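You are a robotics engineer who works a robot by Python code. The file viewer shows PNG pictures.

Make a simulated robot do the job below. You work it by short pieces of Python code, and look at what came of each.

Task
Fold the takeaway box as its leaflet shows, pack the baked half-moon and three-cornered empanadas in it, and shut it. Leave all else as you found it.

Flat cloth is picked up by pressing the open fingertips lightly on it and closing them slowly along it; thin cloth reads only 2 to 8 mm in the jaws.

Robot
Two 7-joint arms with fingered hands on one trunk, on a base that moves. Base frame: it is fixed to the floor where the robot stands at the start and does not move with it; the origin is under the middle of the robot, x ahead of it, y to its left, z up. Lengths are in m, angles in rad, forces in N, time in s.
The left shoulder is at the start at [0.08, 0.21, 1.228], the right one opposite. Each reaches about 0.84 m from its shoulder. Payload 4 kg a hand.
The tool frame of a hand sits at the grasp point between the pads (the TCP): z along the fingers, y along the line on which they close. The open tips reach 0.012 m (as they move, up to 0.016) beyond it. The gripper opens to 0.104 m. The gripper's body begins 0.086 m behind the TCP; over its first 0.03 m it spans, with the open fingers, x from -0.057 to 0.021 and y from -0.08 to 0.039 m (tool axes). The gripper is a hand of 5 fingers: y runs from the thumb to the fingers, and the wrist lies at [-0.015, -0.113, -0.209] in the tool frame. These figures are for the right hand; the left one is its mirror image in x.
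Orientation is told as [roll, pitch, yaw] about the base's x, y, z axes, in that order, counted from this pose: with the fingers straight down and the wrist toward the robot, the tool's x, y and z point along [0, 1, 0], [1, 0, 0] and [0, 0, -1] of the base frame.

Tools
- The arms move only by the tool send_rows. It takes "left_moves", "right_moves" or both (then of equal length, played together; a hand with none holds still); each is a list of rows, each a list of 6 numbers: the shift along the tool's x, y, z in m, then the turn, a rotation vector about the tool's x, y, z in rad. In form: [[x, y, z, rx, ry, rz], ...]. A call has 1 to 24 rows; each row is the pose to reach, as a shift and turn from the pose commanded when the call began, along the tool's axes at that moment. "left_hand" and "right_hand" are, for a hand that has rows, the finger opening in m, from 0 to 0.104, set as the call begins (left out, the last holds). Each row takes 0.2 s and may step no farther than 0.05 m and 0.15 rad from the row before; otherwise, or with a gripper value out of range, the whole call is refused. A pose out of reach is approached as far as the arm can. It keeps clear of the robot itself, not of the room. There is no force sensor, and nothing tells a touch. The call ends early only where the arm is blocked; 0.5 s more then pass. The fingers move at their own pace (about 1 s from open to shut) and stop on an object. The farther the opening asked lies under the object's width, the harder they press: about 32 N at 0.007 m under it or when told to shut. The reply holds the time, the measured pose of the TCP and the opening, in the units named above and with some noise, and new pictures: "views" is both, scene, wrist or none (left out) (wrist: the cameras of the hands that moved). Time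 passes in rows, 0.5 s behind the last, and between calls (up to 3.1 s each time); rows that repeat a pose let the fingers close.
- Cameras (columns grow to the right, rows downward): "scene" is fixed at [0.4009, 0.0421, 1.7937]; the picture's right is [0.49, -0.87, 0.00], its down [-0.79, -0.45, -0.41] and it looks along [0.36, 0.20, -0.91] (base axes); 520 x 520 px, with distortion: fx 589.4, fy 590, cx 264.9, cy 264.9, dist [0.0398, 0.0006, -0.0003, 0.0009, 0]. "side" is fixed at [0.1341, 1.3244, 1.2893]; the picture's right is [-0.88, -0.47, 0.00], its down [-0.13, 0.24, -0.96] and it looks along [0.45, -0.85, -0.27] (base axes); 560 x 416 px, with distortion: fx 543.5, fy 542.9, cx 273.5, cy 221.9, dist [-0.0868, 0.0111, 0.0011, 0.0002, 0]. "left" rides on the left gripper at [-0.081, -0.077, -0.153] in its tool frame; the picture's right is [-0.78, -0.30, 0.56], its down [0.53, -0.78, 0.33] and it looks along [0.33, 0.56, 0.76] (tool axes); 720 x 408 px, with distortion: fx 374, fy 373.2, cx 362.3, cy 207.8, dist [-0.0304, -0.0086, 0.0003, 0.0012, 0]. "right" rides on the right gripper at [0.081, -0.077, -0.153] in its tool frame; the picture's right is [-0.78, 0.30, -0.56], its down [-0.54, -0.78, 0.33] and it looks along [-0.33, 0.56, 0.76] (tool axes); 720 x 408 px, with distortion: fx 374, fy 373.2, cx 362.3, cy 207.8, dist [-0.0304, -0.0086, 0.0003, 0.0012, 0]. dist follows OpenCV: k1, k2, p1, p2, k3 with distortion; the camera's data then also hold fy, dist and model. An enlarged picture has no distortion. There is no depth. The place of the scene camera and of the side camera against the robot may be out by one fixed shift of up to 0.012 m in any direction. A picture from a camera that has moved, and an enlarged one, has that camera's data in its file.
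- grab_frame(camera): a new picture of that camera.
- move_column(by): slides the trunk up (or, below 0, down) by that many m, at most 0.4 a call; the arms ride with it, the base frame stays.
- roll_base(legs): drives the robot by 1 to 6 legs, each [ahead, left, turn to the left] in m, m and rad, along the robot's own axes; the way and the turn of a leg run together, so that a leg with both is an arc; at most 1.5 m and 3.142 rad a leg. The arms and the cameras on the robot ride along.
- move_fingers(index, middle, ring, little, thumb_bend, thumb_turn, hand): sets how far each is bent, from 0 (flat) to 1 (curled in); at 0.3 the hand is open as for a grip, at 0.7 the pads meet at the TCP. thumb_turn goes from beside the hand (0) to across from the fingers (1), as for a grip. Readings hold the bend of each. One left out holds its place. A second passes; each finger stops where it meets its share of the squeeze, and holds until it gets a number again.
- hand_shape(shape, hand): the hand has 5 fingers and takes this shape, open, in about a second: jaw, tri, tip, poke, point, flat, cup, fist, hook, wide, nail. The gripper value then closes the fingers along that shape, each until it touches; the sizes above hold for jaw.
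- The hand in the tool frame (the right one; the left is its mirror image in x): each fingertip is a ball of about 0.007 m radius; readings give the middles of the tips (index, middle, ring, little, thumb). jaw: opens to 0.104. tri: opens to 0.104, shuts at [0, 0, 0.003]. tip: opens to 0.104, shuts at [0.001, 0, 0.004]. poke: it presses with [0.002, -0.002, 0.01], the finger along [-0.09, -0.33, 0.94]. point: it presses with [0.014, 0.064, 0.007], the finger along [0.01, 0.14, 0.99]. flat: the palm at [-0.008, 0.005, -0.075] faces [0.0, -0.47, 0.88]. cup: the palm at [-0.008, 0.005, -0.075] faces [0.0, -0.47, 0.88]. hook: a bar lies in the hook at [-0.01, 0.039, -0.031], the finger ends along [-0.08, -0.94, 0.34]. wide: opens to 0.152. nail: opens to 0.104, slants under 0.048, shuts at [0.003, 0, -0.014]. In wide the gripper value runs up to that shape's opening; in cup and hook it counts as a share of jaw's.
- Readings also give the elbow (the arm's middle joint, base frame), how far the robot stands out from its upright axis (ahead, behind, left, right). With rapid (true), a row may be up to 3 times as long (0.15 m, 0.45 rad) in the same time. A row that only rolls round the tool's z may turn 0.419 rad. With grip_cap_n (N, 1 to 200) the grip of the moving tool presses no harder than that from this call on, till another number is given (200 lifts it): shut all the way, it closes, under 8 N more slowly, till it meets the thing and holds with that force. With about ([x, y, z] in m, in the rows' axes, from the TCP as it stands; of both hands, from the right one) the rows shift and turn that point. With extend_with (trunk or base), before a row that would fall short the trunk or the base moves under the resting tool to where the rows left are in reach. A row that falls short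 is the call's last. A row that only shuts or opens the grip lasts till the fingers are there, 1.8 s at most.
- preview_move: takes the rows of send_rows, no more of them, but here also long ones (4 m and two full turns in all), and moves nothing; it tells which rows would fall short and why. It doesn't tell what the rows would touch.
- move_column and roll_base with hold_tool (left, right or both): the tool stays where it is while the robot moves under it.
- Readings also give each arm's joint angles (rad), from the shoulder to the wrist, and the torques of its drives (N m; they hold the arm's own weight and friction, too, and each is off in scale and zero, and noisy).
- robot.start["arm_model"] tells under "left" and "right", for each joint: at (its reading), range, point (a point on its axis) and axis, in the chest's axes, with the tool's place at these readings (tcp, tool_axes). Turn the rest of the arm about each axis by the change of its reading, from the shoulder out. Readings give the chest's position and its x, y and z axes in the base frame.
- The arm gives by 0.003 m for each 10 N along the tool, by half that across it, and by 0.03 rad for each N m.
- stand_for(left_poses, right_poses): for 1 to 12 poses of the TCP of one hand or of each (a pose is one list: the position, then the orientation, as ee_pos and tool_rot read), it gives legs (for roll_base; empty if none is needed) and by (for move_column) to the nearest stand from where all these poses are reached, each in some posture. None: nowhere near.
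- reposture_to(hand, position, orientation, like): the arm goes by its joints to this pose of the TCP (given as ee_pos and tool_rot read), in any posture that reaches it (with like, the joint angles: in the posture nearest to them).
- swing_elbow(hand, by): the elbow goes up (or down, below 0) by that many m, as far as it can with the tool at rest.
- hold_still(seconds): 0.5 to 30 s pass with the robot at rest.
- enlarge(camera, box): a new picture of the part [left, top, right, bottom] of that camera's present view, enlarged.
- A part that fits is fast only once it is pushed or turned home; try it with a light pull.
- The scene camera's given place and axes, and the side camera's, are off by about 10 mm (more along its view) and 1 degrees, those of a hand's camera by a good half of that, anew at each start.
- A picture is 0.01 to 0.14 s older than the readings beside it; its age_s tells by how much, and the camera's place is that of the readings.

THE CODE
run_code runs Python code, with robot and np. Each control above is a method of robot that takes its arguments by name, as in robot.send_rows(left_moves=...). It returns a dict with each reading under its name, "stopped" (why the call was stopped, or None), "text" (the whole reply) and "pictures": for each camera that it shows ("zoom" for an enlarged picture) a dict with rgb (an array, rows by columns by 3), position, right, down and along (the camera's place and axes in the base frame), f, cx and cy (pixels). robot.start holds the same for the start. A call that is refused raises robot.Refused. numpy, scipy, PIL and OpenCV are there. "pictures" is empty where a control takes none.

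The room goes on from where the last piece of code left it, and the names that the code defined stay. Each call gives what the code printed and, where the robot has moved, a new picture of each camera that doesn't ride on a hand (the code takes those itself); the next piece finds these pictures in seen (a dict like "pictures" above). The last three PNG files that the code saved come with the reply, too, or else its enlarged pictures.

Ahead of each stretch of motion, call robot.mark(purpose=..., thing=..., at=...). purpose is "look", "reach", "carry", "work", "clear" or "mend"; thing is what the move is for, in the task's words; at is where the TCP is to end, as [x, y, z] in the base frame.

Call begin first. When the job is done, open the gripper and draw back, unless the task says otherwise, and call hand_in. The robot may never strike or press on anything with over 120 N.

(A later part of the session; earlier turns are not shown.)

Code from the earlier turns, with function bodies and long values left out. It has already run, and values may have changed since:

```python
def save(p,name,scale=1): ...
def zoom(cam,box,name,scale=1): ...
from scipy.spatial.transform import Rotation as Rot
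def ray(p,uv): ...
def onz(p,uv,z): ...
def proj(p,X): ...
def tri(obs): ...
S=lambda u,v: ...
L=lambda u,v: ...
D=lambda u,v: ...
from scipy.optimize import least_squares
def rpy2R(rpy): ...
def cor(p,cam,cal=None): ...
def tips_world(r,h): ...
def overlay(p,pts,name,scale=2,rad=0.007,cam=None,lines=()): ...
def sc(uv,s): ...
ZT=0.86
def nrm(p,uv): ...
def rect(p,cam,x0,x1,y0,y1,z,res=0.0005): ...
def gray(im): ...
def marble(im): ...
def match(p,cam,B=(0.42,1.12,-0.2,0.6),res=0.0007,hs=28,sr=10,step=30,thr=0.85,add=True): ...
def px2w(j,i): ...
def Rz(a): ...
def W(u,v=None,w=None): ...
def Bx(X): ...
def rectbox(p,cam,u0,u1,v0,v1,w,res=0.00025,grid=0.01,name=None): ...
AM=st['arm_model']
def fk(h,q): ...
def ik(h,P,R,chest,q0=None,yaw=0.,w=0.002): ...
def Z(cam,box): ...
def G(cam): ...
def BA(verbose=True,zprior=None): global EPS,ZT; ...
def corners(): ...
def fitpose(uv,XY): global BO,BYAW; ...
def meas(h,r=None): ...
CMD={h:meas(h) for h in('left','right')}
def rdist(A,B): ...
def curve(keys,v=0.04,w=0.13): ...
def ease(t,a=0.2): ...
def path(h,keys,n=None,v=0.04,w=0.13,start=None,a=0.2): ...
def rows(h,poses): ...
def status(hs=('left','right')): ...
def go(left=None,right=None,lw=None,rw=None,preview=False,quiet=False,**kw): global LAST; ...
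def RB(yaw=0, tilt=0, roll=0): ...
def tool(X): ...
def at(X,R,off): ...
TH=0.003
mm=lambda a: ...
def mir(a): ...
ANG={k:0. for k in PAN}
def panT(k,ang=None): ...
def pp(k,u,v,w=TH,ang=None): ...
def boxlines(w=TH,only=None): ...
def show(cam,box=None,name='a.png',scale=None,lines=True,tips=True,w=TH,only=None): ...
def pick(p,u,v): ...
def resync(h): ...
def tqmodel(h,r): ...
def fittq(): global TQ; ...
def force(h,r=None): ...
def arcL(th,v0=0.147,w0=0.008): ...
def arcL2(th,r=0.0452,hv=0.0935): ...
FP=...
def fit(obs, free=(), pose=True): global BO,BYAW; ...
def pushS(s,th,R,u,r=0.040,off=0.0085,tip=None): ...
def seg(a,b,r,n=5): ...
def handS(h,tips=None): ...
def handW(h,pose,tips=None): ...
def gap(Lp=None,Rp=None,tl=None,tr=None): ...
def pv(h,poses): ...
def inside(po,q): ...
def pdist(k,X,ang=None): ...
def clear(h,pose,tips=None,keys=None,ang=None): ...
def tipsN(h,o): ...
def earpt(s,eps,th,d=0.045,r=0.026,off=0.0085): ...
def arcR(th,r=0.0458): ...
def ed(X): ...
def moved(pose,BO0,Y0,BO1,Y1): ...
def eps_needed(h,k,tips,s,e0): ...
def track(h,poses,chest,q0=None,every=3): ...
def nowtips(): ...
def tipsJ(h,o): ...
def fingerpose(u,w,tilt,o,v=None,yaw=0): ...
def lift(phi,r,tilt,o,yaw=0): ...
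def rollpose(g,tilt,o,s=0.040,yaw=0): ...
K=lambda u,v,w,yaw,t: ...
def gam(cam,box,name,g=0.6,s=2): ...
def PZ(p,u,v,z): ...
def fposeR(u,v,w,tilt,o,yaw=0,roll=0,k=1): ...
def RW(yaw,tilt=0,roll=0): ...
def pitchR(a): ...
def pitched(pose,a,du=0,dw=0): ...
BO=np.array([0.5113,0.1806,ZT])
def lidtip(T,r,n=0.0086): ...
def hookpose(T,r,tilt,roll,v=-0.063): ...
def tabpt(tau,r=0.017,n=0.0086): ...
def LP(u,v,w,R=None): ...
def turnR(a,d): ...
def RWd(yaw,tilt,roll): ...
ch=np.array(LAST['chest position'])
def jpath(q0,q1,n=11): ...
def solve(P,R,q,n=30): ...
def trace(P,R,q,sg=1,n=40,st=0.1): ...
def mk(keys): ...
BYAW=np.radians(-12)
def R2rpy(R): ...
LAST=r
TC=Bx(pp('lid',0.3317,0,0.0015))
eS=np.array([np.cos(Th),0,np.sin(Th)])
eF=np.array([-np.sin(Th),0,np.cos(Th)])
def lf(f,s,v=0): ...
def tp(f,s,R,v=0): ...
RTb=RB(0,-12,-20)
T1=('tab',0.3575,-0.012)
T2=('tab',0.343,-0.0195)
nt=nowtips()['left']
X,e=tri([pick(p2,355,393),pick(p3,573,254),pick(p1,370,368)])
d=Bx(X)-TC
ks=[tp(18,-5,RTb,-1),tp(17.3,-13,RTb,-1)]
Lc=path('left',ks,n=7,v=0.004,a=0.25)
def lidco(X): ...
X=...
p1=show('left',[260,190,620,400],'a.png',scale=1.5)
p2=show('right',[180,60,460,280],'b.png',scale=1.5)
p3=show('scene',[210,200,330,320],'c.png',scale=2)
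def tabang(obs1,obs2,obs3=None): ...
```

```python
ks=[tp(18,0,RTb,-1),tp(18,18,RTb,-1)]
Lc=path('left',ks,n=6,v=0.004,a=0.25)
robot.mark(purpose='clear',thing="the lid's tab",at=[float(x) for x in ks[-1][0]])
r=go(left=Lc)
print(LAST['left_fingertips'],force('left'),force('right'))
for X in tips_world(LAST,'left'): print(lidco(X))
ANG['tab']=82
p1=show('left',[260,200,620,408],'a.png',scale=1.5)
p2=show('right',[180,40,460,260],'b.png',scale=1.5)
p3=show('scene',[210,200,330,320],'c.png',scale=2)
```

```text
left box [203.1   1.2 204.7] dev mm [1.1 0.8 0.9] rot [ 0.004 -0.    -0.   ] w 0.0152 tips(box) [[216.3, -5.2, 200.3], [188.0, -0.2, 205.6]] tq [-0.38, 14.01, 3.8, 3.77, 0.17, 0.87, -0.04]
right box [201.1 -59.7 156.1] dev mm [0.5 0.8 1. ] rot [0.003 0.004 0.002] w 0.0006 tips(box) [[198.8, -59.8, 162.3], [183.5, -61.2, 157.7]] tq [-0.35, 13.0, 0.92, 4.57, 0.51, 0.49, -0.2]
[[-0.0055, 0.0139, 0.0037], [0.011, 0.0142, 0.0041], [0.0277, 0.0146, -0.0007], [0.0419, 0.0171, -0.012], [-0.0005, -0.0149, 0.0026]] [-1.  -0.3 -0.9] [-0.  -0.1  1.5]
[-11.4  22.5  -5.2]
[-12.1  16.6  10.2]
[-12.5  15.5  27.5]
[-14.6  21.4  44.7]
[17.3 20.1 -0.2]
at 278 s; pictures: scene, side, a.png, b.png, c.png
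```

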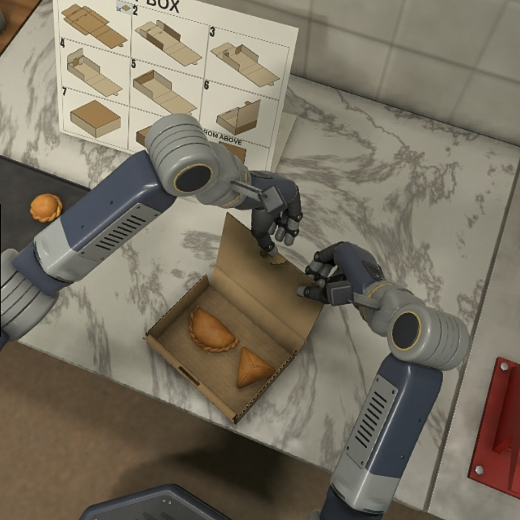

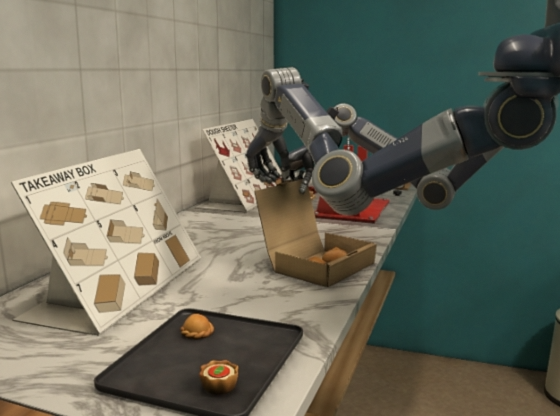

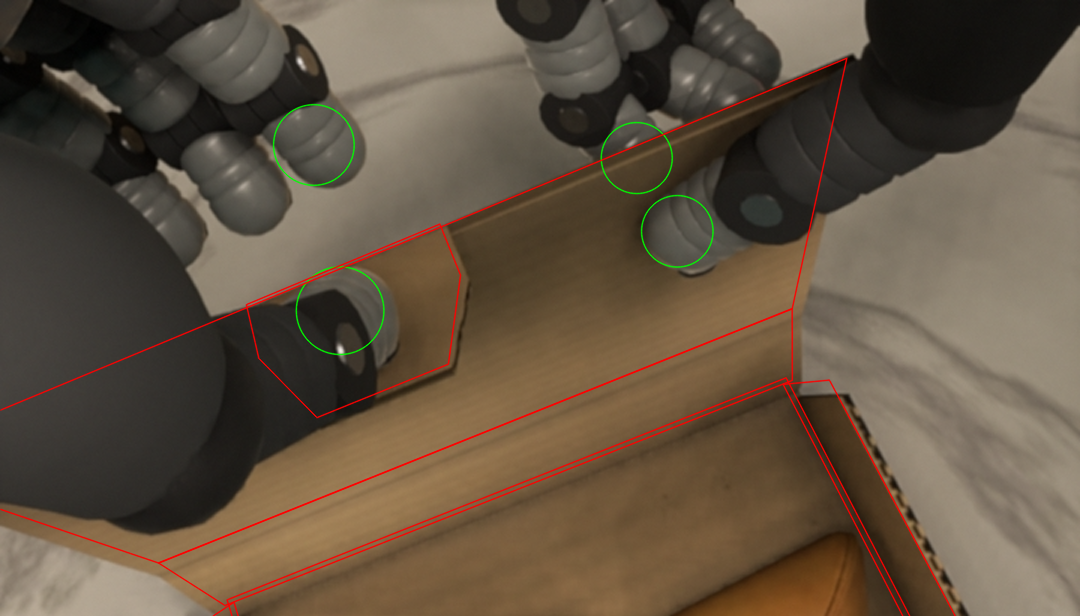

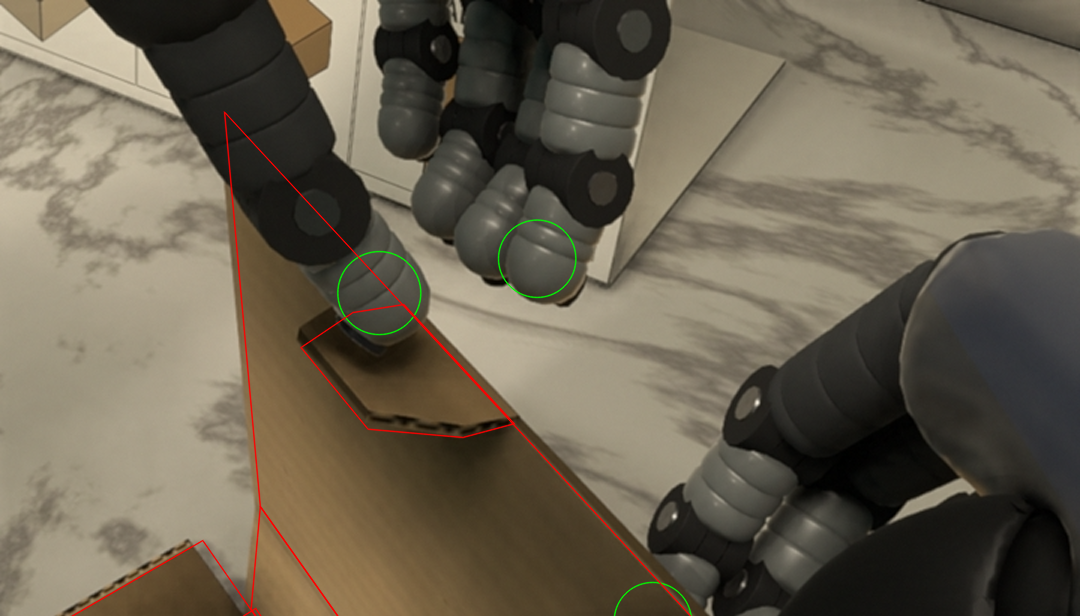

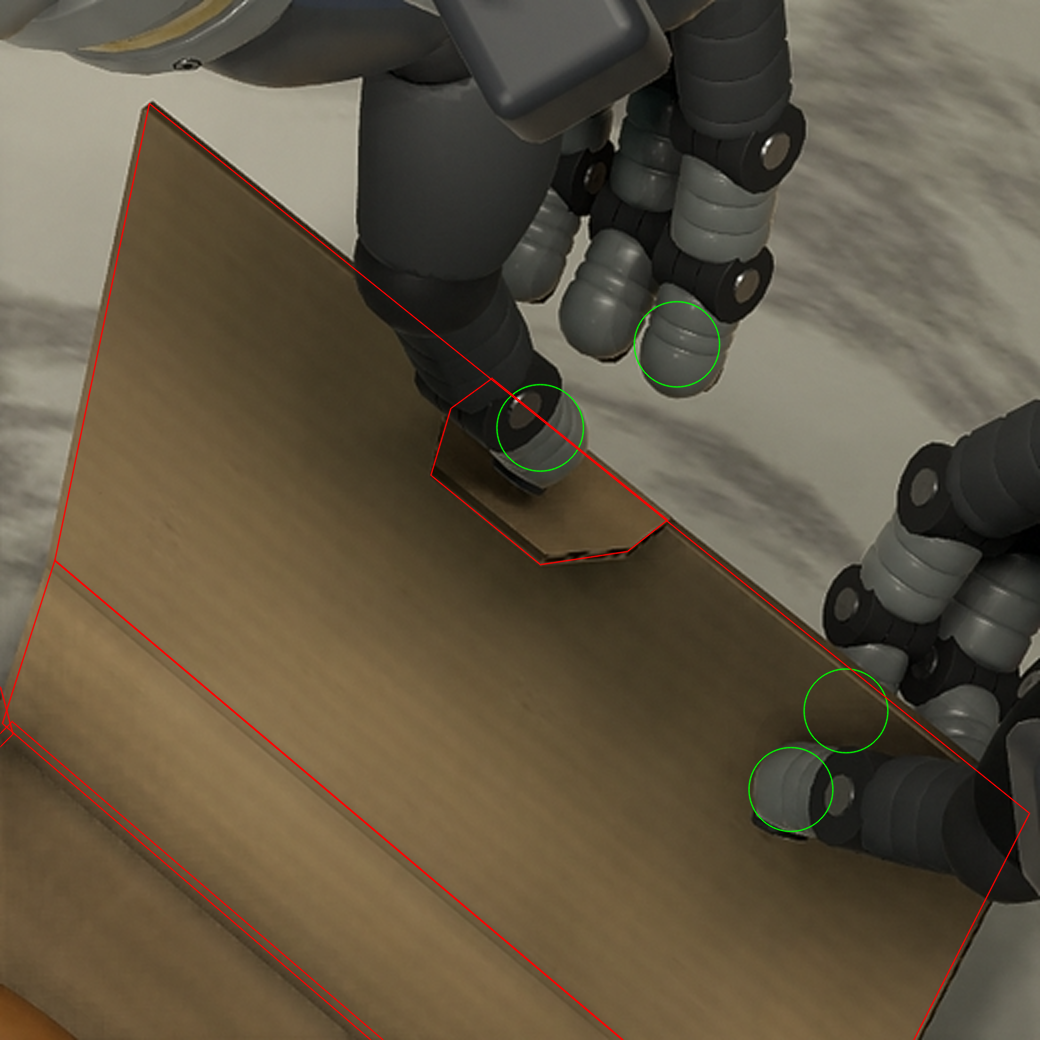

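```python
tabang([(p2,(369,413)),(p1,(452,367)),(p3,(543,555))],[(p2,(463,425)),(p1,(468,281)),(p3,(627,546))])
fit([(p2,{T1:(369,413,0),T2:(463,425,0),'tabL':(300,331,0)}),(p3,{T1:(543,555,0),T2:(627,546,0),'tabL':(433,465,0)})],free=('tab',),pose=False)
def slotgeo(ang):
    return [Bx(pp('strip',u,0,w,ang))[[0,2]]*1e3 for u in(-0.0485,-0.05,-0.0555,-0.058) for w in (0,)]
print('strip top',np.round(slotgeo(ANG),1).tolist())
for tau in (76,80,84,88):
  for back in (90,87,84):
    a=dict(ANG); a['tab']=tau; a['back']=back
    for lid in np.arange(60,100,0.05):
        a['lid']=lid
        o=Bx(pp('tab',0.3575,0,0,a))*1e3; i=Bx(pp('tab',0.3575,0,TH,a))*1e3
        if min(o[2],i[2])<51.4: break
    print(tau,back,'lid',round(lid,1),'beta',round(180-back-lid,1),'tip outer',o[[0,2]].round(1),'inner',i[[0,2]].round(1),'tab slope',round(back+lid+tau-180,1))
a=dict(ANG); a.update(back=90,lid=90,tab=90); print(Bx(pp('tab',0.3575,0,0,a))*1e3,Bx(pp('lid',0.3,0,TH,a))*1e3,Bx(pp('sL',0.1,0.145,TH,a))*1e3)
```

```text
T1 [ 27.    6.6 -12.8] [1.  0.9 0.2] T2 [ 13.6   4.4 -20.5] [1.1 1.  0.3] angle T2->T1 80.7 len 13.6  from crease 79.6
box [0.5236 0.2263 0.8497] -11.55 {'sL': np.float64(87.8), 'sR': np.float64(87.0), 'eL': 98, 'eR': 99, 'front': np.float64(85.2), 'strip': 90, 'inner': 90, 'back': np.float64(67.1), 'lid': np.float64(7.4), 'tab': np.float64(82.6)} res {('tab', 0.3575, -0.012): 0.3, ('tab', 0.343, -0.0195): 1.3, 'tabL': 0.3}
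strip top [[-4.1, 51.3], [-2.7, 51.5], [2.8, 51.9], [5.3, 52.1]]
76 90 lid 80.5 beta 9.5 tip outer [-5.  52.5] inner [-2.2 51.3] tab slope 66.5
76 87 lid 83.5 beta 9.5 tip outer [-2.3 52.6] inner [ 0.5 51.4] tab slope 66.5
76 84 lid 86.4 beta 9.6 tip outer [ 0.4 52.5] inner [ 3.2 51.3] tab slope 66.4
80 90 lid 80.3 beta 9.7 tip outer [-3.3 52.3] inner [-0.5 51.3] tab slope 70.3
80 87 lid 83.3 beta 9.7 tip outer [-0.6 52.3] inner [ 2.2 51.3] tab slope 70.3
80 84 lid 86.2 beta 9.8 tip outer [ 2.  52.4] inner [ 4.9 51.4] tab slope 70.2
84 90 lid 80.1 beta 9.9 tip outer [-1.7 52.1] inner [ 1.2 51.3] tab slope 74.1
84 87 lid 83.1 beta 9.9 tip outer [ 1.  52.2] inner [ 3.9 51.4] tab slope 74.1
84 84 lid 86.0 beta 10.0 tip outer [ 3.7 52.1] inner [ 6.6 51.3] tab slope 74.0
88 90 lid 80.0 beta 10.0 tip outer [ 0.1 52. ] inner [ 3.  51.4] tab slope 78.0
88 87 lid 83.0 beta 10.0 tip outer [ 2.8 51.9] inner [ 5.7 51.3] tab slope 78.0
88 84 lid 85.9 beta 10.1 tip outer [ 5.4 52. ] inner [ 8.4 51.3] tab slope 77.9
[ 3.3 -0.  27.2] [36.5  0.  51.5] [100.      96.3908  50.5214]
at 278 s; pictures: none, as the robot has not moved
```

```python
print([ (j['range']) for j in AM['left']['joints']] if 'joints' in AM['left'] else AM['left'])
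for X in tips_world(LAST,'right'): print(lidco(X))
print(LAST['right_joint angles'],LAST['left_joint angles'],LAST['right_elbow'],LAST['left_elbow'])
for h in('left','right'): P,R=CMD[h]; print(h,'wrist',P+R@np.array([0.015 if h=='left' else -0.015,-0.113,-0.209]))
pa=gam('scene',[165,345,215,395],'a.png',g=0.7,s=2)
pb=gam('left',[400,200,640,360],'b.png',g=0.6,s=1.5)
pc=gam('scene',[285,230,375,320],'c.png',g=0.6,s=2)
```

```text
{'at': [0.12968, 0.38834, 0.00628, 2.19824, 0.08552, -1.94308, -0.07871], 'range': [[-1.8675, 1.8675], [-1.15192, 2.16421], [-2.56563, 2.56563], [0.03491, 2.56563], [-2.86234, 2.86234], [-2.00713, 2.00713], [-3.00197, 3.00197]], 'point': [[0.0773, 0.2097, 0.0703], [0.0774, 0.2097, 0.0003], [0.1114, 0.2141, -0.0829], [0.1723, 0.222, -0.2847], [0.2054, 0.2267, -0.1925], [0.3115, 0.2416, -0.0189], [0.3538, 0.2416, -0.0747]], 'axis': [[-0.0021, -0.0002, 1.0], [0.1294, -0.9916, 0.0], [-0.3775, -0.0492, 0.9247], [0.1352, -0.9908, 0.0025], [-0.5201, -0.0731, -0.851], [0.0626, -0.9969, 0.0473], [-0.6043, -0.0001, 0.7967]], 'slides': [False, False, False, False, False, False, False], 'tcp': [0.4256, 0.2266, -0.2278], 'tool_axes': [[0.0, 1.0, 0.0002], [1.0, 0.0, 0.0032], [0.0032, 0.0002, -1.0]]}
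[ -4.7 -18.8 -59.8]
[ -8.  -17.8 -79.8]
[-17.3 -23.9 -88.7]
[ -28.7   16.4 -122.1]
[  8.9 -27.3 -61.2]
[0.087, 0.813, -0.166, 1.274, 0.801, -1.499, 0.073] [0.164, 1.194, -0.693, 1.159, 0.848, -1.574, 0.553] [0.3986, -0.0608, 1.0091] [0.4606, 0.4326, 1.1027]
left wrist [0.6695 0.284  1.2641]
right wrist [ 0.653  -0.0382  1.1674]
at 278 s; pictures: a.png, b.png, c.png
```

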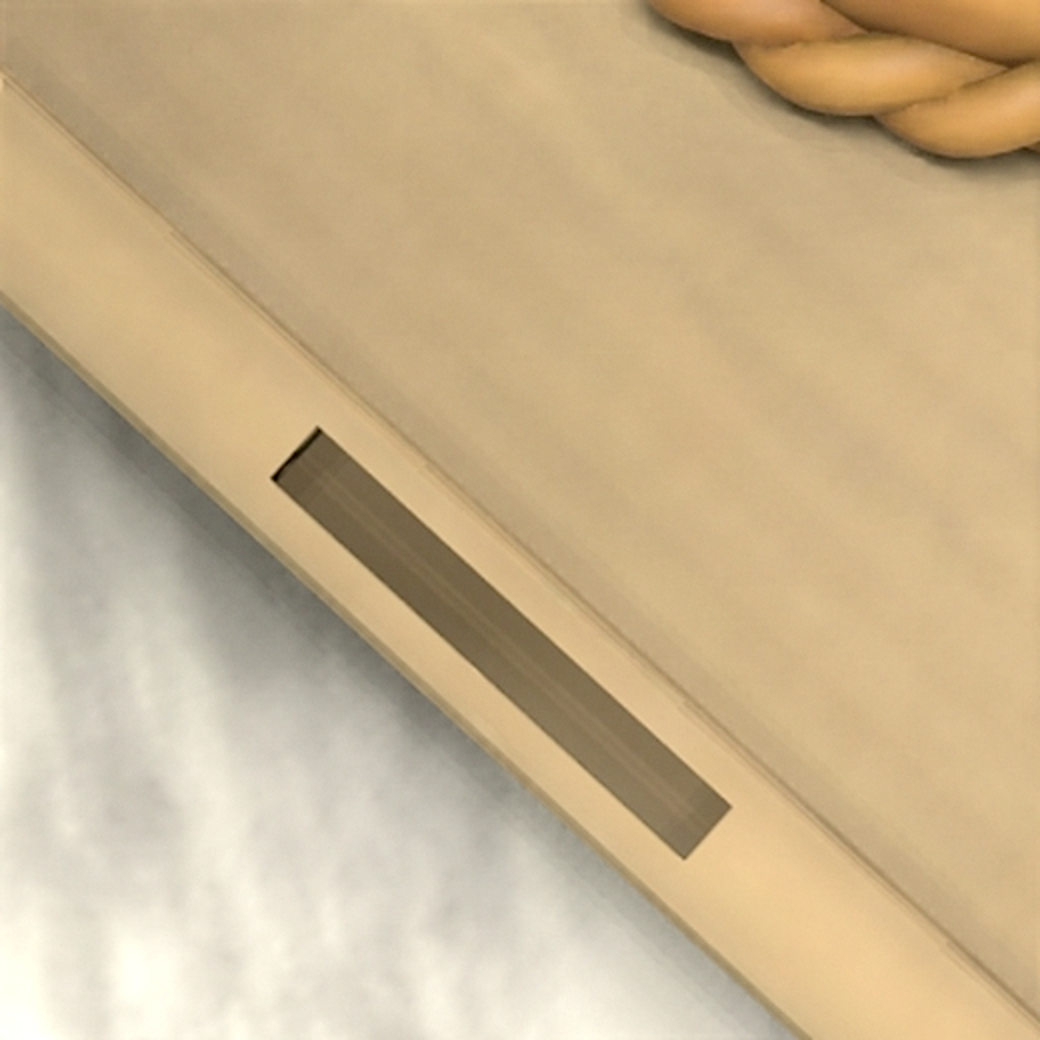

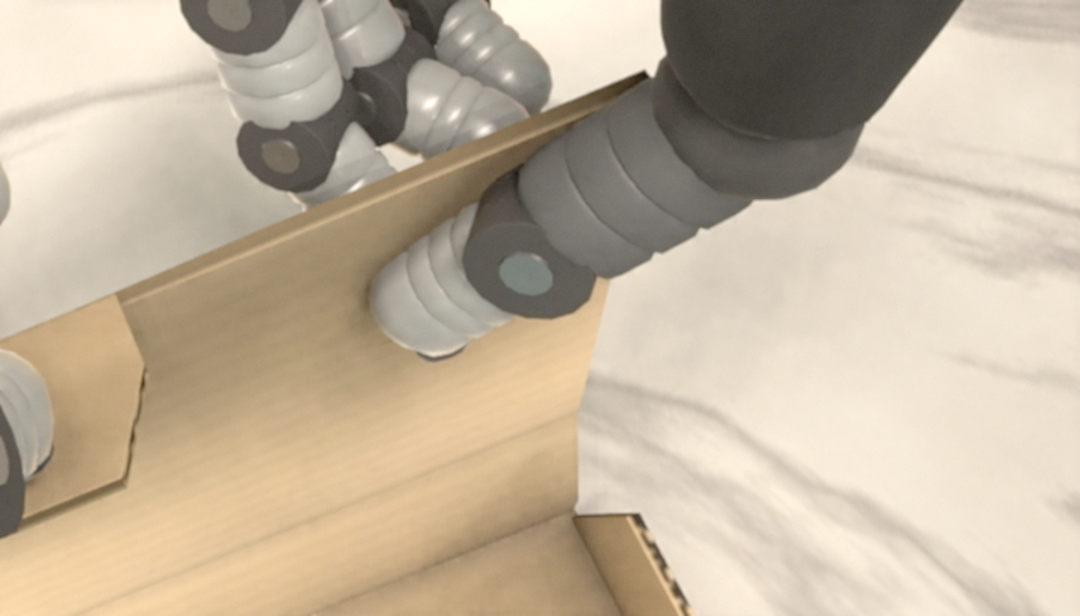

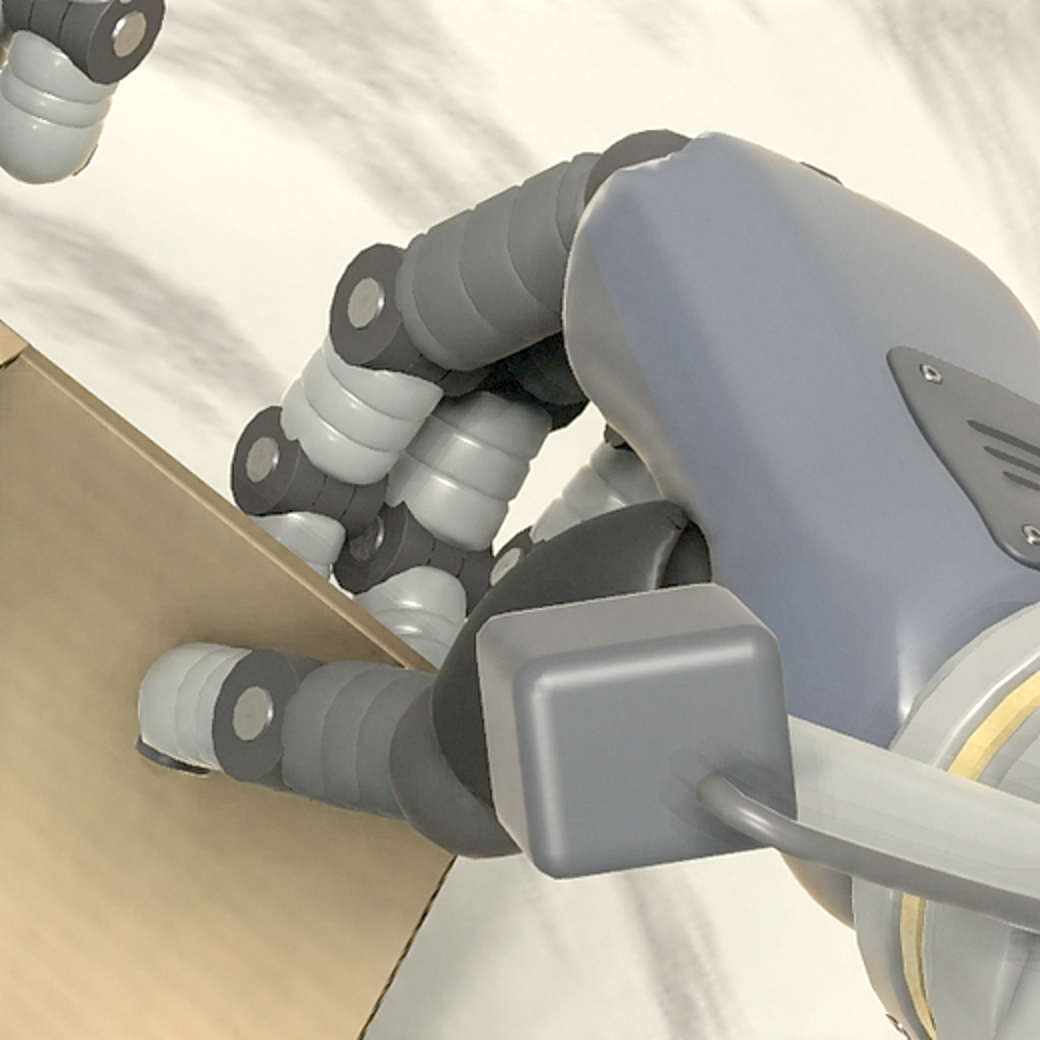

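```python
print({k:FP[k] for k in FP})
p3=show('scene',[130,200,380,450],'a.png',scale=2,lines=False,tips=False)
p4=show('side',[240,165,400,300],'b.png',scale=2,tips=False)
for uv in [(272,478),(319,427),(732,806),(685,859)]: print(np.round(Bx(PZ(pa,*uv,ZT+0.0517))*1e3,1))
```

```text
{'lidL': ('lid', 0.3317, 0.0975), 'lidR': ('lid', 0.3317, -0.0975), 'sLb': ('sL', 0.141, 0.145), 'sRb': ('sR', 0.141, -0.145), 'sLf': ('sL', 0.0025, 0.145), 'sRf': ('sR', 0.0025, -0.145), 'innerL': ('inner', -0.1035, 0.0905), 'innerR': ('inner', -0.1035, -0.0905), 'eLout': ('eL', -0.056, 0.132), 'eRout': ('eR', -0.056, -0.132), 'eLin': ('eL', -0.056, 0.0995), 'eRin': ('eR', -0.056, -0.0995), 'eLch': ('eL', -0.036, 0.142), 'eRch': ('eR', -0.036, -0.142), 'frontL': ('front', -0.0485, 0.0975), 'frontR': ('front', -0.0485, -0.0975), 'backL': ('back', 0.194, 0.0975), 'backR': ('back', 0.194, -0.0975), 'bL': ('base', 0.1425, 0.096), 'bR': ('base', 0.1425, -0.096), 'fL': ('base', 0, 0.096), 'fR': ('base', 0, -0.096), 'tabL': ('tab', 0.3575, 0.012), 'tabR': ('tab', 0.3575, -0.012), 'slotLL': ('base', 0.0098, 0.07), 'slotLR': ('base', 0.0098, 0.036), 'slotRL': ('base', 0.0098, -0.036), 'slotRR': ('base', 0.0098, -0.07), 'tsL': ('strip', -0.0528, 0.021), 'tsR': ('strip', -0.0528, -0.021), 'stripR': ('strip', -0.058, -0.0935), 'stripL': ('strip', -0.058, 0.0935)}
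[-5.4 20.  51.7]
[-0.4 20.2 51.7]
[ -0.1 -22.7  51.7]
[ -5.3 -22.8  51.7]
at 278 s; pictures: a.png, b.png
```

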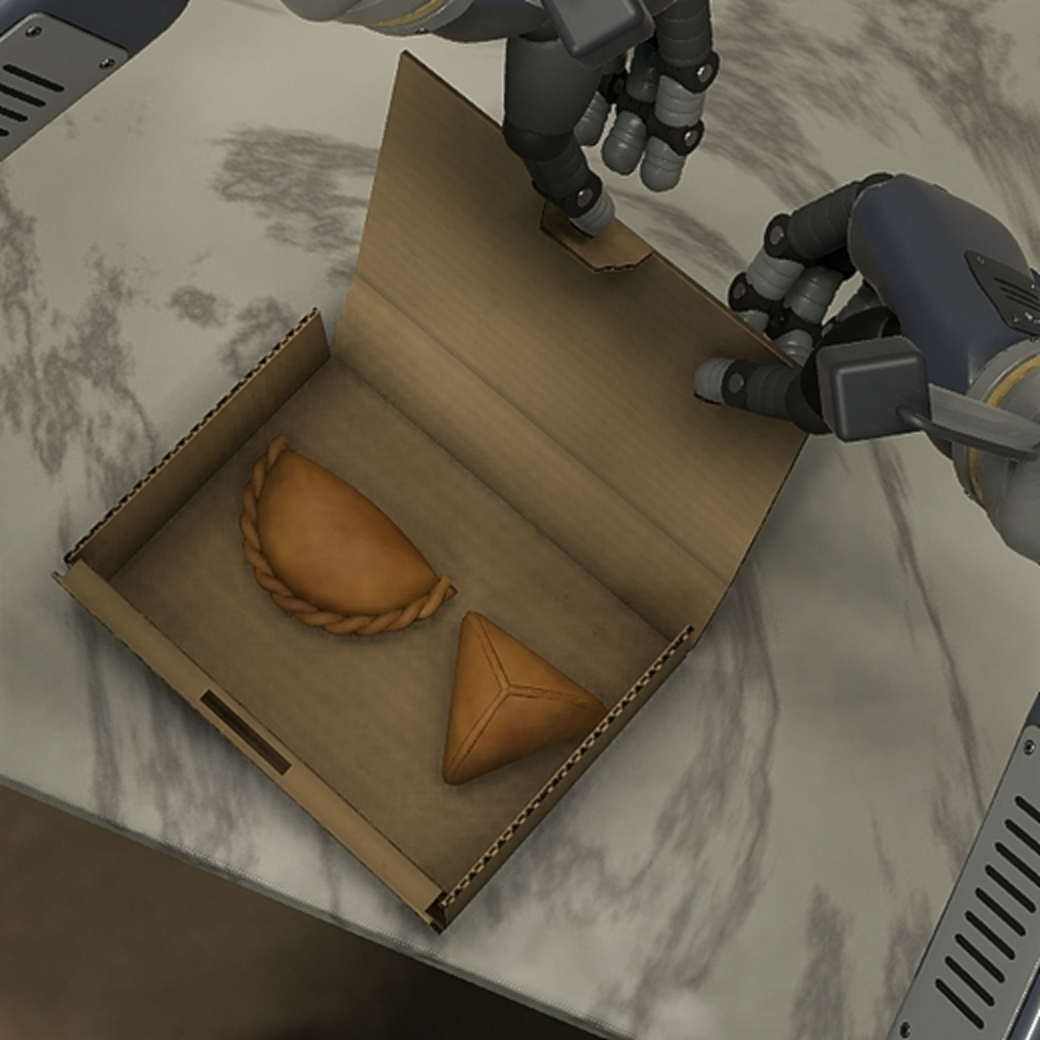

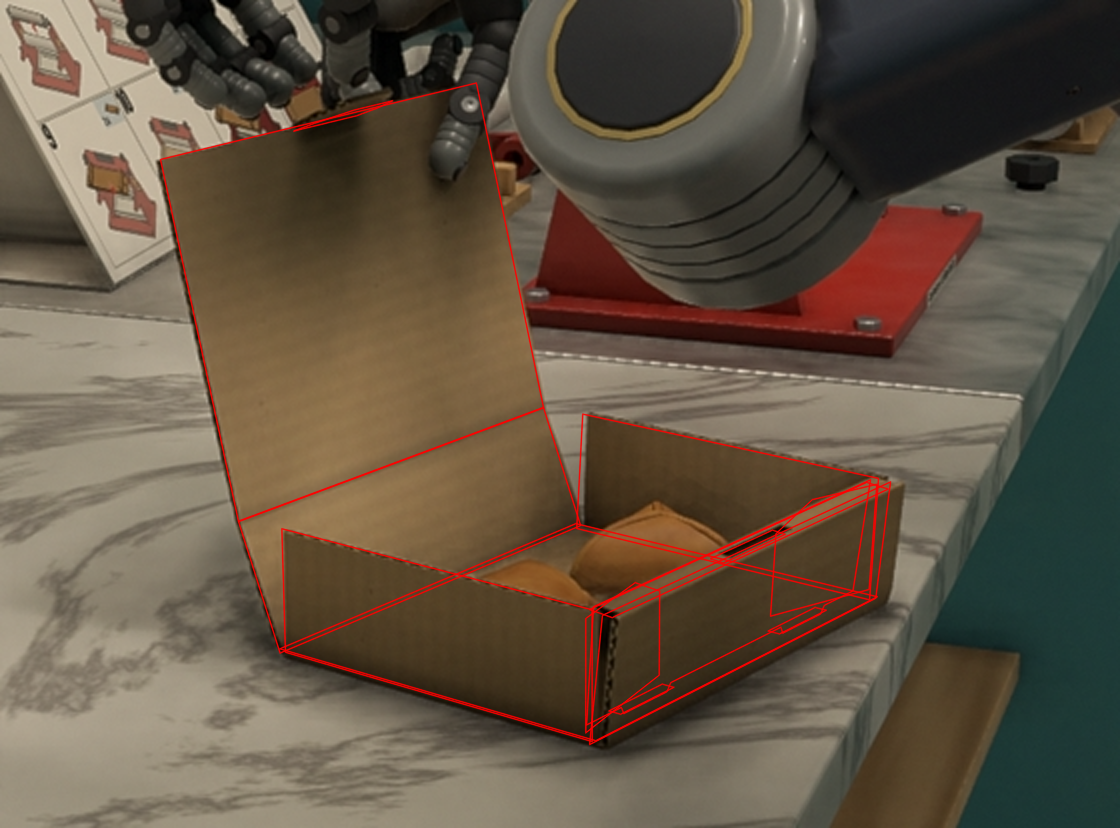

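```python
SLo=('strip',-0.05,0.0215);SRo=('strip',-0.05,-0.0215)
fit([(p3,{'sLb':(320,314),'sLf':(71,562),'sRb':(688,626),'sRf':(441,905),'frontL':(52,574,0),'lidL':(402,55),'backL':(356,274),'backR':(729,584)}),
     (p4,{'lidL':(162,160),'lidR':(480,85),'backL':(240,521),'backR':(545,410),'sRb':(587,415),'frontL':(617,617,0),'frontR':(905,485,0)})],free=('back','lid','front','sL','sR'))
print([np.round(Bx(PZ(pa,*uv,ZT+0.0517))*1e3,1).tolist() for uv in [(272,478),(319,427),(732,806),(685,859)]])
print('edge',[round(ed(W(-0.005,v,0))*1e3) for v in(0.0975,-0.0975)])
def lidT(b,l):
    a=dict(ANG); a['back']=b; a['lid']=l; R,t=panT('lid',a); return Rz(BYAW)@R,W(t)
Rl0,tl0=lidT(ANG['back'],ANG['lid']); REL=(Rl0.T@(CMD['right'][0]-tl0),Rl0.T@CMD['right'][1])
def rpose(b,l,lag=0):
    R,t=lidT(b,l); return (R@REL[0]+t,Rot.from_rotvec(Rz(BYAW)@np.array([0,np.radians(lag),0])).as_matrix()@R@REL[1])
seqA=[(68,15),(69.5,24),(72,33)]; seqC=[(76,42),(80,50),(84,56)]
q=np.array(LAST['right_joint angles'])
for (b,l),dx in zip(seqA+seqA[-1:]+seqC,[0,0,0,-.14,-.14,-.14,-.14]):
    P,R=rpose(b,l); q,e,pts=ik('right',P,R,ch+[dx,0,0],q,yaw=0.007)
    print(b,l,np.round(Bx(P)*1e3),'cam',np.round(Bx(P+R@[0.081,-0.077,-0.153])*1e3),'q',q.round(2),round(e,4),'elbow',pts[3].round(2),np.degrees(R2rpy(R)).round())
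```

```text
box [0.5204 0.2264 0.8497] -11.43 {'sL': np.float64(88.8), 'sR': np.float64(87.4), 'eL': 98, 'eR': 99, 'front': np.float64(85.6), 'strip': 90, 'inner': 90, 'back': np.float64(64.6), 'lid': np.float64(10.1), 'tab': np.float64(82.6)} res {'sLb': 0.9, 'sLf': 0.5, 'sRb': 0.5, 'sRf': 0.4, 'frontL': 0.7, 'lidL': 0.9, 'backL': 1.0, 'backR': 0.3, 'lidR': 0.6, 'frontR': 0.5}
[[-2.2, 20.6, 51.7], [2.9, 20.7, 51.7], [3.1, -22.1, 51.7], [-2.1, -22.2, 51.7]]
edge [71, 6]
68 15 [185. -61. 161.] cam [ 108. -121.  323.] q [ 0.1   0.7  -0.19  1.47  0.75 -1.44  0.04] 0.0 elbow [ 0.37 -0.06  0.99] [30. -7. 22.]
69.5 24 [163. -61. 164.] cam [  58. -121.  309.] q [ 0.1   0.56 -0.21  1.67  0.68 -1.35 -0.02] 0.0 elbow [ 0.34 -0.06  0.96] [ 24. -16.  23.]
72 33 [138. -61. 163.] cam [   6. -121.  284.] q [ 0.1   0.38 -0.24  1.86  0.61 -1.21 -0.13] 0.0 elbow [ 0.29 -0.06  0.94] [ 17. -25.  26.]
72 33 [138. -61. 163.] cam [   6. -121.  284.] q [ 0.05  0.76 -0.2   1.25  0.73 -1.03 -0.29] 0.0 elbow [ 0.25 -0.06  1.  ] [ 17. -25.  26.]
76 42 [110. -61. 156.] cam [ -46. -121.  245.] q [ 0.05  0.56 -0.23  1.46  0.7  -0.86 -0.42] 0.0 elbow [ 0.2  -0.06  0.96] [  8. -35.  31.]
80 50 [ 86. -61. 145.] cam [ -86. -121.  200.] q [ 0.07  0.38 -0.27  1.57  0.75 -0.65 -0.65] 0.0 elbow [ 0.15 -0.06  0.94] [ -4. -43.  38.]
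84 56 [ 67. -61. 133.] cam [-111. -121.  157.] q [ 0.1   0.24 -0.32  1.6   0.95 -0.47 -1.  ] 0.0 elbow [ 0.11 -0.06  0.93] [-15. -49.  46.]
at 278 s; pictures: none, as the robot has not moved
```

```python
def A_(b,l,t=None):
    a=dict(ANG); a['back']=b; a['lid']=l
    if t is not None: a['tab']=t
    return a
t45=tipsJ('left',0.045); FO=np.array([0.0027,0.0295,0.004])
def lpose(b,l,d,R,clr=0,v=0.002): return at(pp('lid',0.3317-d,v,-0.007-clr,A_(b,l)),R,FO)
seqA=[(68.5,14),(72,22),(75,31)]; seqC=[(79,41),(82,50),(85,56)]
dz=np.array([0,0,-0.001])
RA=path('right',[(rpose(*s)[0]+dz,rpose(*s)[1]) for s in seqA],n=11,v=0.01,w=0.07,a=0.25)
LA=path('left',[(W(0.150,0.006,0.214),RB(0,-3,-12))],n=11,a=0.25)
print(gap(LA,RA,tl=t45))
RC=path('right',[(rpose(*s)[0]+dz,rpose(*s)[1]) for s in seqC],n=11,v=0.01,w=0.07,a=0.25,start=RA[-1])
RLc=RB(0,0,-2)
LC=path('left',[lpose(80,45,0.015,RB(0,0,-6),0.020),lpose(85,56,0.020,RLc,0.002)],n=11,a=0.25,start=LA[-1])
print(gap(LC,RC,tl=t45))
def anglesof(pose):
    s=least_squares(lambda x:rpose(*x)[0]+dz-pose[0],[75,30]); return s.x
for l_,r_ in zip(LA+LC,RA+RC):
    x=anglesof(r_); print(x.round(1),np.round(Bx(l_[0])*1e3),clear('left',l_,t45,['lid','tab'],A_(*x)),{k:v for k,v in clear('right',r_,None,['sR','strip','front'],A_(*x)).items() if v<60})
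r=go(left=LA,right=RA,preview=True)
```

```text
[33. 34. 35. 37. 39. 40. 40. 41. 42. 43. 43.]
[43. 43. 41. 40. 38. 36. 35. 34. 32. 30. 30.]
[68.8  4.9] [204.   0. 204.] {'lid': 23.9, 'tab': 5.0} {}
[69.9  5.9] [200.   1. 205.] {'lid': 23.8, 'tab': 4.3} {}
[69.4 10.7] [194.   1. 206.] {'lid': 20.3, 'tab': 5.5} {}
[68.3 16.7] [188.   2. 207.] {'lid': 17.4, 'tab': 7.9} {}
[70.3 18.2] [181.   3. 208.] {'lid': 15.4, 'tab': 9.1} {}
[71.8 20.3] [174.   4. 210.] {'lid': 14.4, 'tab': 10.6} {}
[72.1 24.2] [168.   4. 211.] {'lid': 14.8, 'tab': 12.7} {}
[73. 27.] [161.   5. 212.] {'lid': 16.0, 'tab': 14.5} {}
[74.2 29. ] [155.   5. 213.] {'lid': 17.5, 'tab': 16.3} {}
[74.8 30.5] [151.   6. 214.] {'lid': 18.8, 'tab': 17.8} {}
[75.  31.1] [150.   6. 214.] {'lid': 19.4, 'tab': 18.4} {}
[75.2 31.6] [147.   6. 213.] {'lid': 18.5, 'tab': 17.5} {}
[75.8 33.4] [139.   5. 209.] {'lid': 16.3, 'tab': 15.2} {}
[76.8 36.3] [125.   3. 203.] {'lid': 13.4, 'tab': 12.0} {}
[78.  39.3] [110.   2. 195.] {'lid': 11.5, 'tab': 9.6} {}
[79.5 41.8] [ 95.   1. 186.] {'lid': 11.1, 'tab': 7.9} {}
[80.5 45.1] [ 81.   0. 177.] {'lid': 13.1, 'tab': 7.5} {}
[81.4 48.5] [ 67.  -1. 168.] {'lid': 16.5, 'tab': 8.2} {}
[82.7 51.4] [ 54.  -1. 157.] {'lid': 12.2, 'tab': 9.3} {}
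[83.9 54. ] [ 42.  -1. 148.] {'lid': 5.4, 'tab': 10.9} {}
[84.7 55.5] [ 35.  -1. 141.] {'lid': 1.3, 'tab': 12.6} {}
[85. 56.] [ 33.  -1. 139.] {'lid': -0.0, 'tab': 13.2} {}
11 rows: every row is in reach
left fingertips at the last pose, as now bent (base frame): [[0.681, 0.194, 1.06], [0.684, 0.211, 1.057], [0.688, 0.228, 1.057], [0.694, 0.243, 1.066], [0.653, 0.206, 1.062]]
right fingertips at the last pose, as now bent (base frame): [[0.634, 0.143, 1.016], [0.633, 0.123, 1.019], [0.642, 0.111, 1.015], [0.634, 0.079, 1.057], [0.624, 0.143, 1.005]]
at 278 s; pictures: scene, side
```

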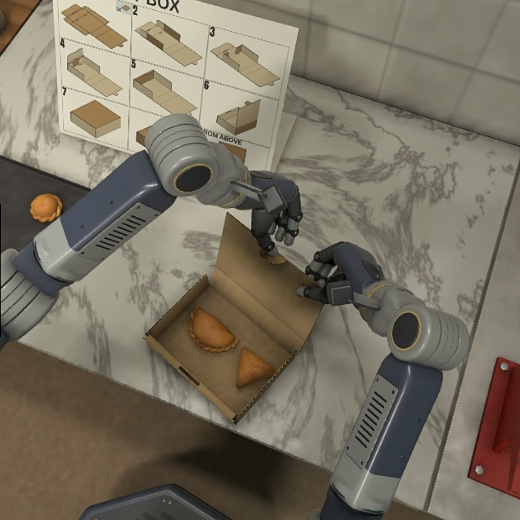

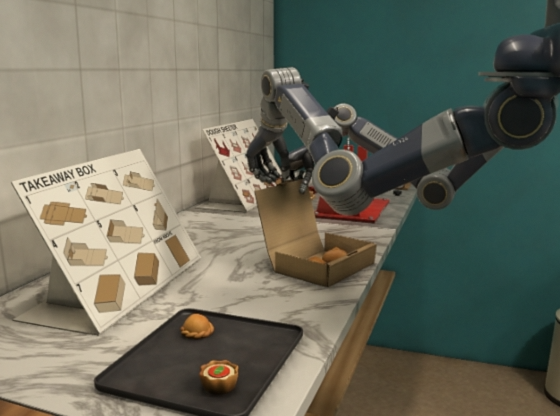

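```python
from scipy.interpolate import PchipInterpolator
def angseq(keys,n,a=0.25):
    K_=np.array(keys,float); s=np.r_[0,np.cumsum(np.abs(np.diff(K_.sum(1))))]; f=PchipInterpolator(s/s[-1],K_)
    return [f(ease((i+1)/n,a)) for i in range(n)]
SA=angseq([(ANG['back'],ANG['lid'])]+seqA,11)
RA=[(rpose(*s)[0]+dz*min(1,(i+1)/3),rpose(*s)[1]) for i,s in enumerate(SA)]
robot.mark(purpose='work',thing="the box's lid",at=[float(x) for x in RA[-1][0]])
r=go(left=LA,right=RA,lw=0.045)
ANG['back'],ANG['lid']=seqA[-1]; ANG['tab']=81
print(force('right'),LAST['right_fingertips'],LAST['right_joint angles'],LAST['left_joint angles'])
p2=show('right',None,'a.png',scale=1.5)
p4=show('side',[240,165,400,300],'b.png',scale=2)
p3=show('scene',[130,200,380,450],'c.png',scale=2)
```

```text
left box [150.3   6.7 213.3] dev mm [ 0.4  0.7 -0.7] rot [ 0.003  0.007 -0.002] w 0.0453 tips(box) [[180.4, 0.7, 209.3], [120.1, 6.5, 212.4]] tq [-0.3, 11.77, 4.07, 2.98, -0.35, 0.94, -0.04]
right box [132.9 -59.5 165.5] dev mm [-0.6  1.1  3.4] rot [0.001 0.001 0.002] w 0.0003 tips(box) [[127.7, -59.6, 169.5], [117.0, -60.9, 157.6]] tq [0.19, 5.46, 0.52, 2.38, -0.38, 0.1, -0.31]
[-0.9  0.6  7.4] [[0.0045, -0.002, -0.0043], [-0.0106, -0.0102, -0.015], [-0.0248, -0.009, -0.0148], [-0.0367, -0.0095, -0.0671], [0.0079, -0.0155, 0.0037]] [0.096, 0.365, -0.251, 1.885, 0.599, -1.203, -0.131] [0.281, 1.084, -0.789, 1.567, 0.719, -1.651, 0.646]
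at 282 s; pictures: scene, side, a.png, b.png, c.png
```

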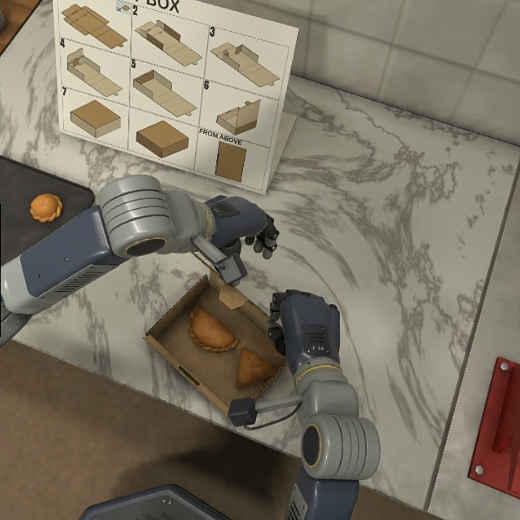

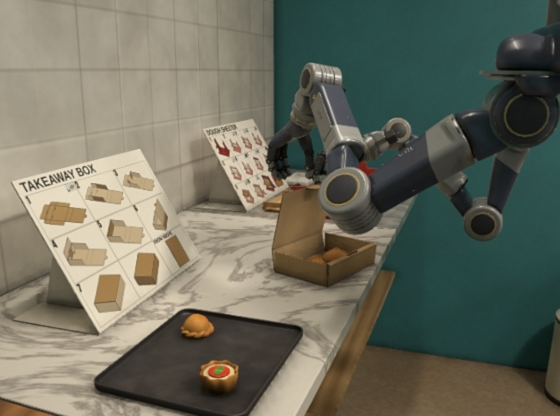

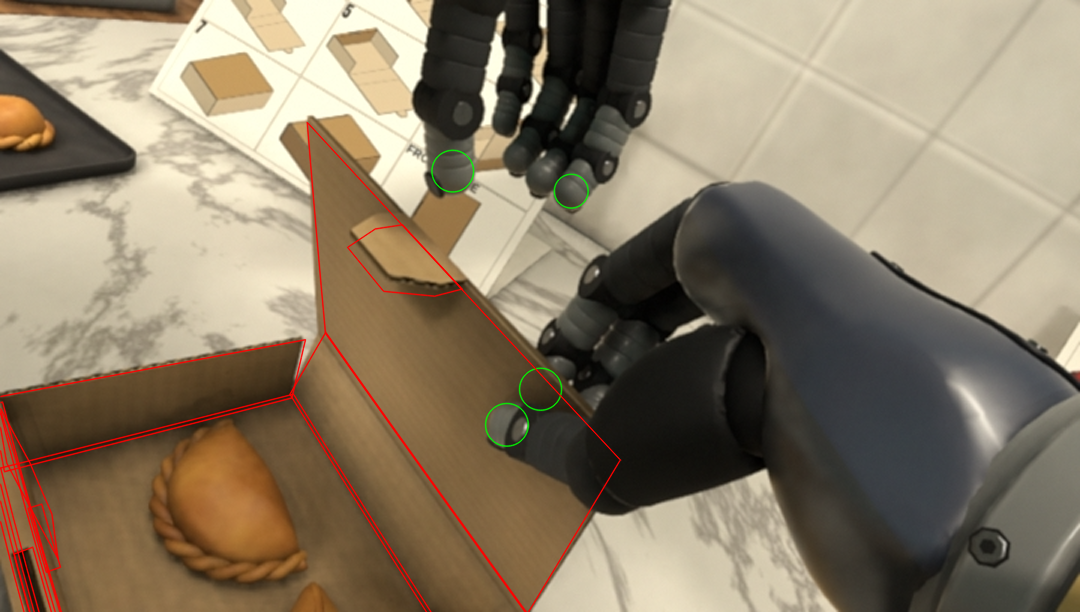

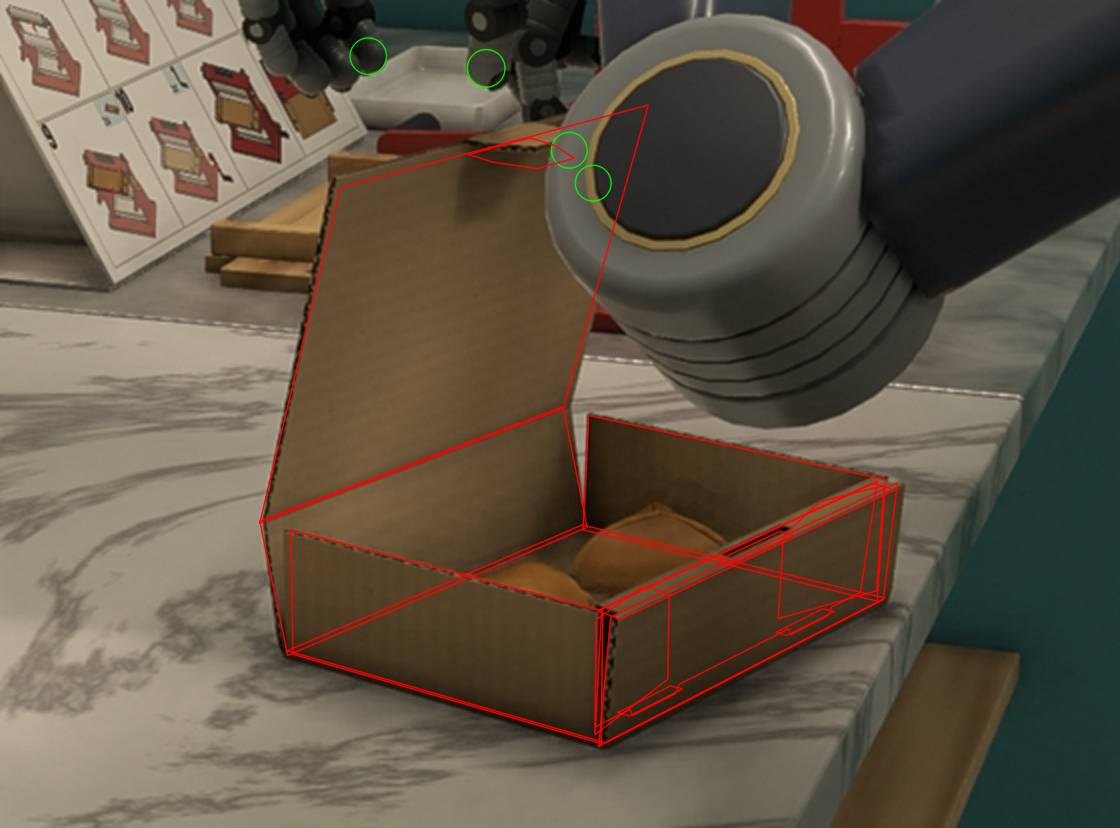

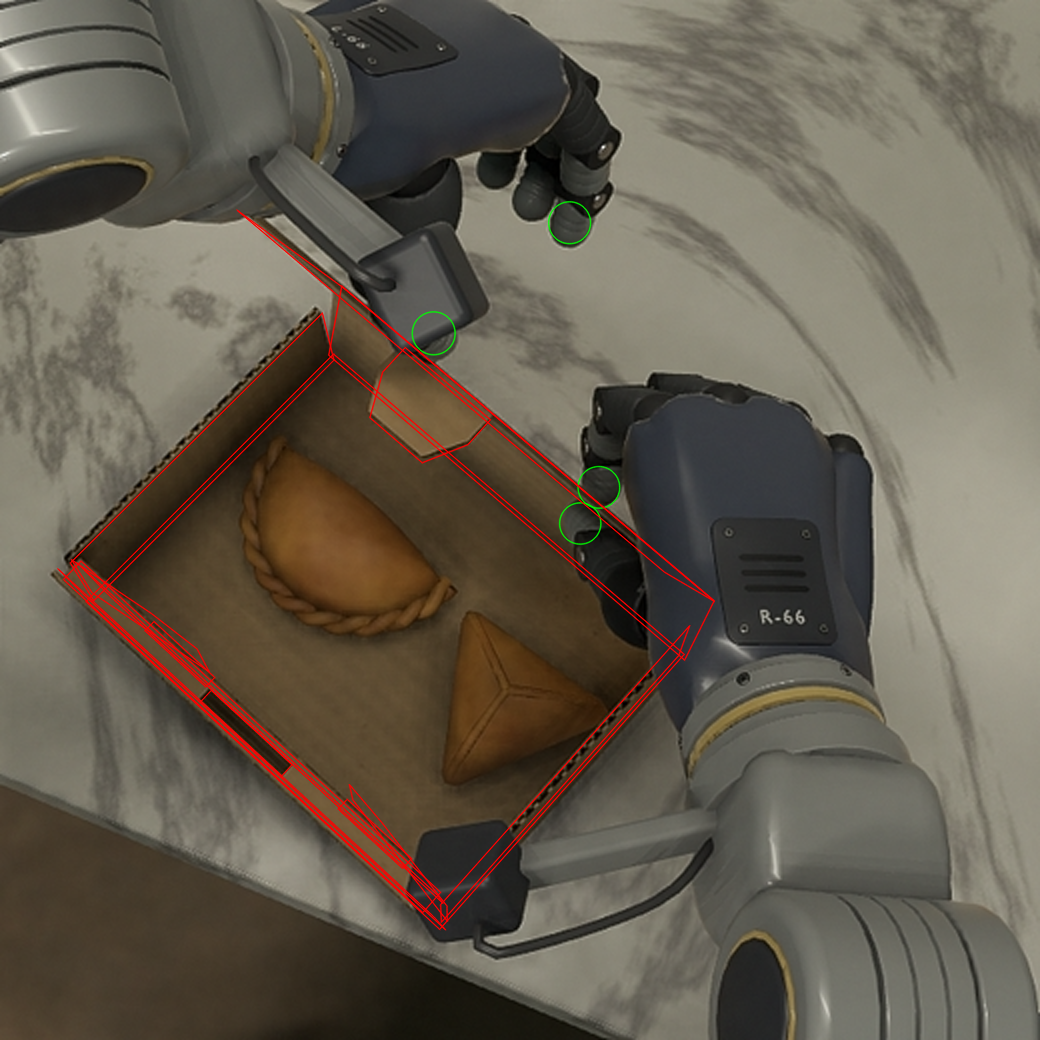

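```python
p2=show('right',[190,70,350,220],'a.png',scale=1.5,lines=False,tips=False)
p4=show('side',[280,170,330,207],'b.png',scale=2,lines=False,tips=False)
p1=show('left',[300,200,620,408],'c.png',scale=1.5)
```

```text
at 282 s; pictures: a.png, b.png, c.png
```

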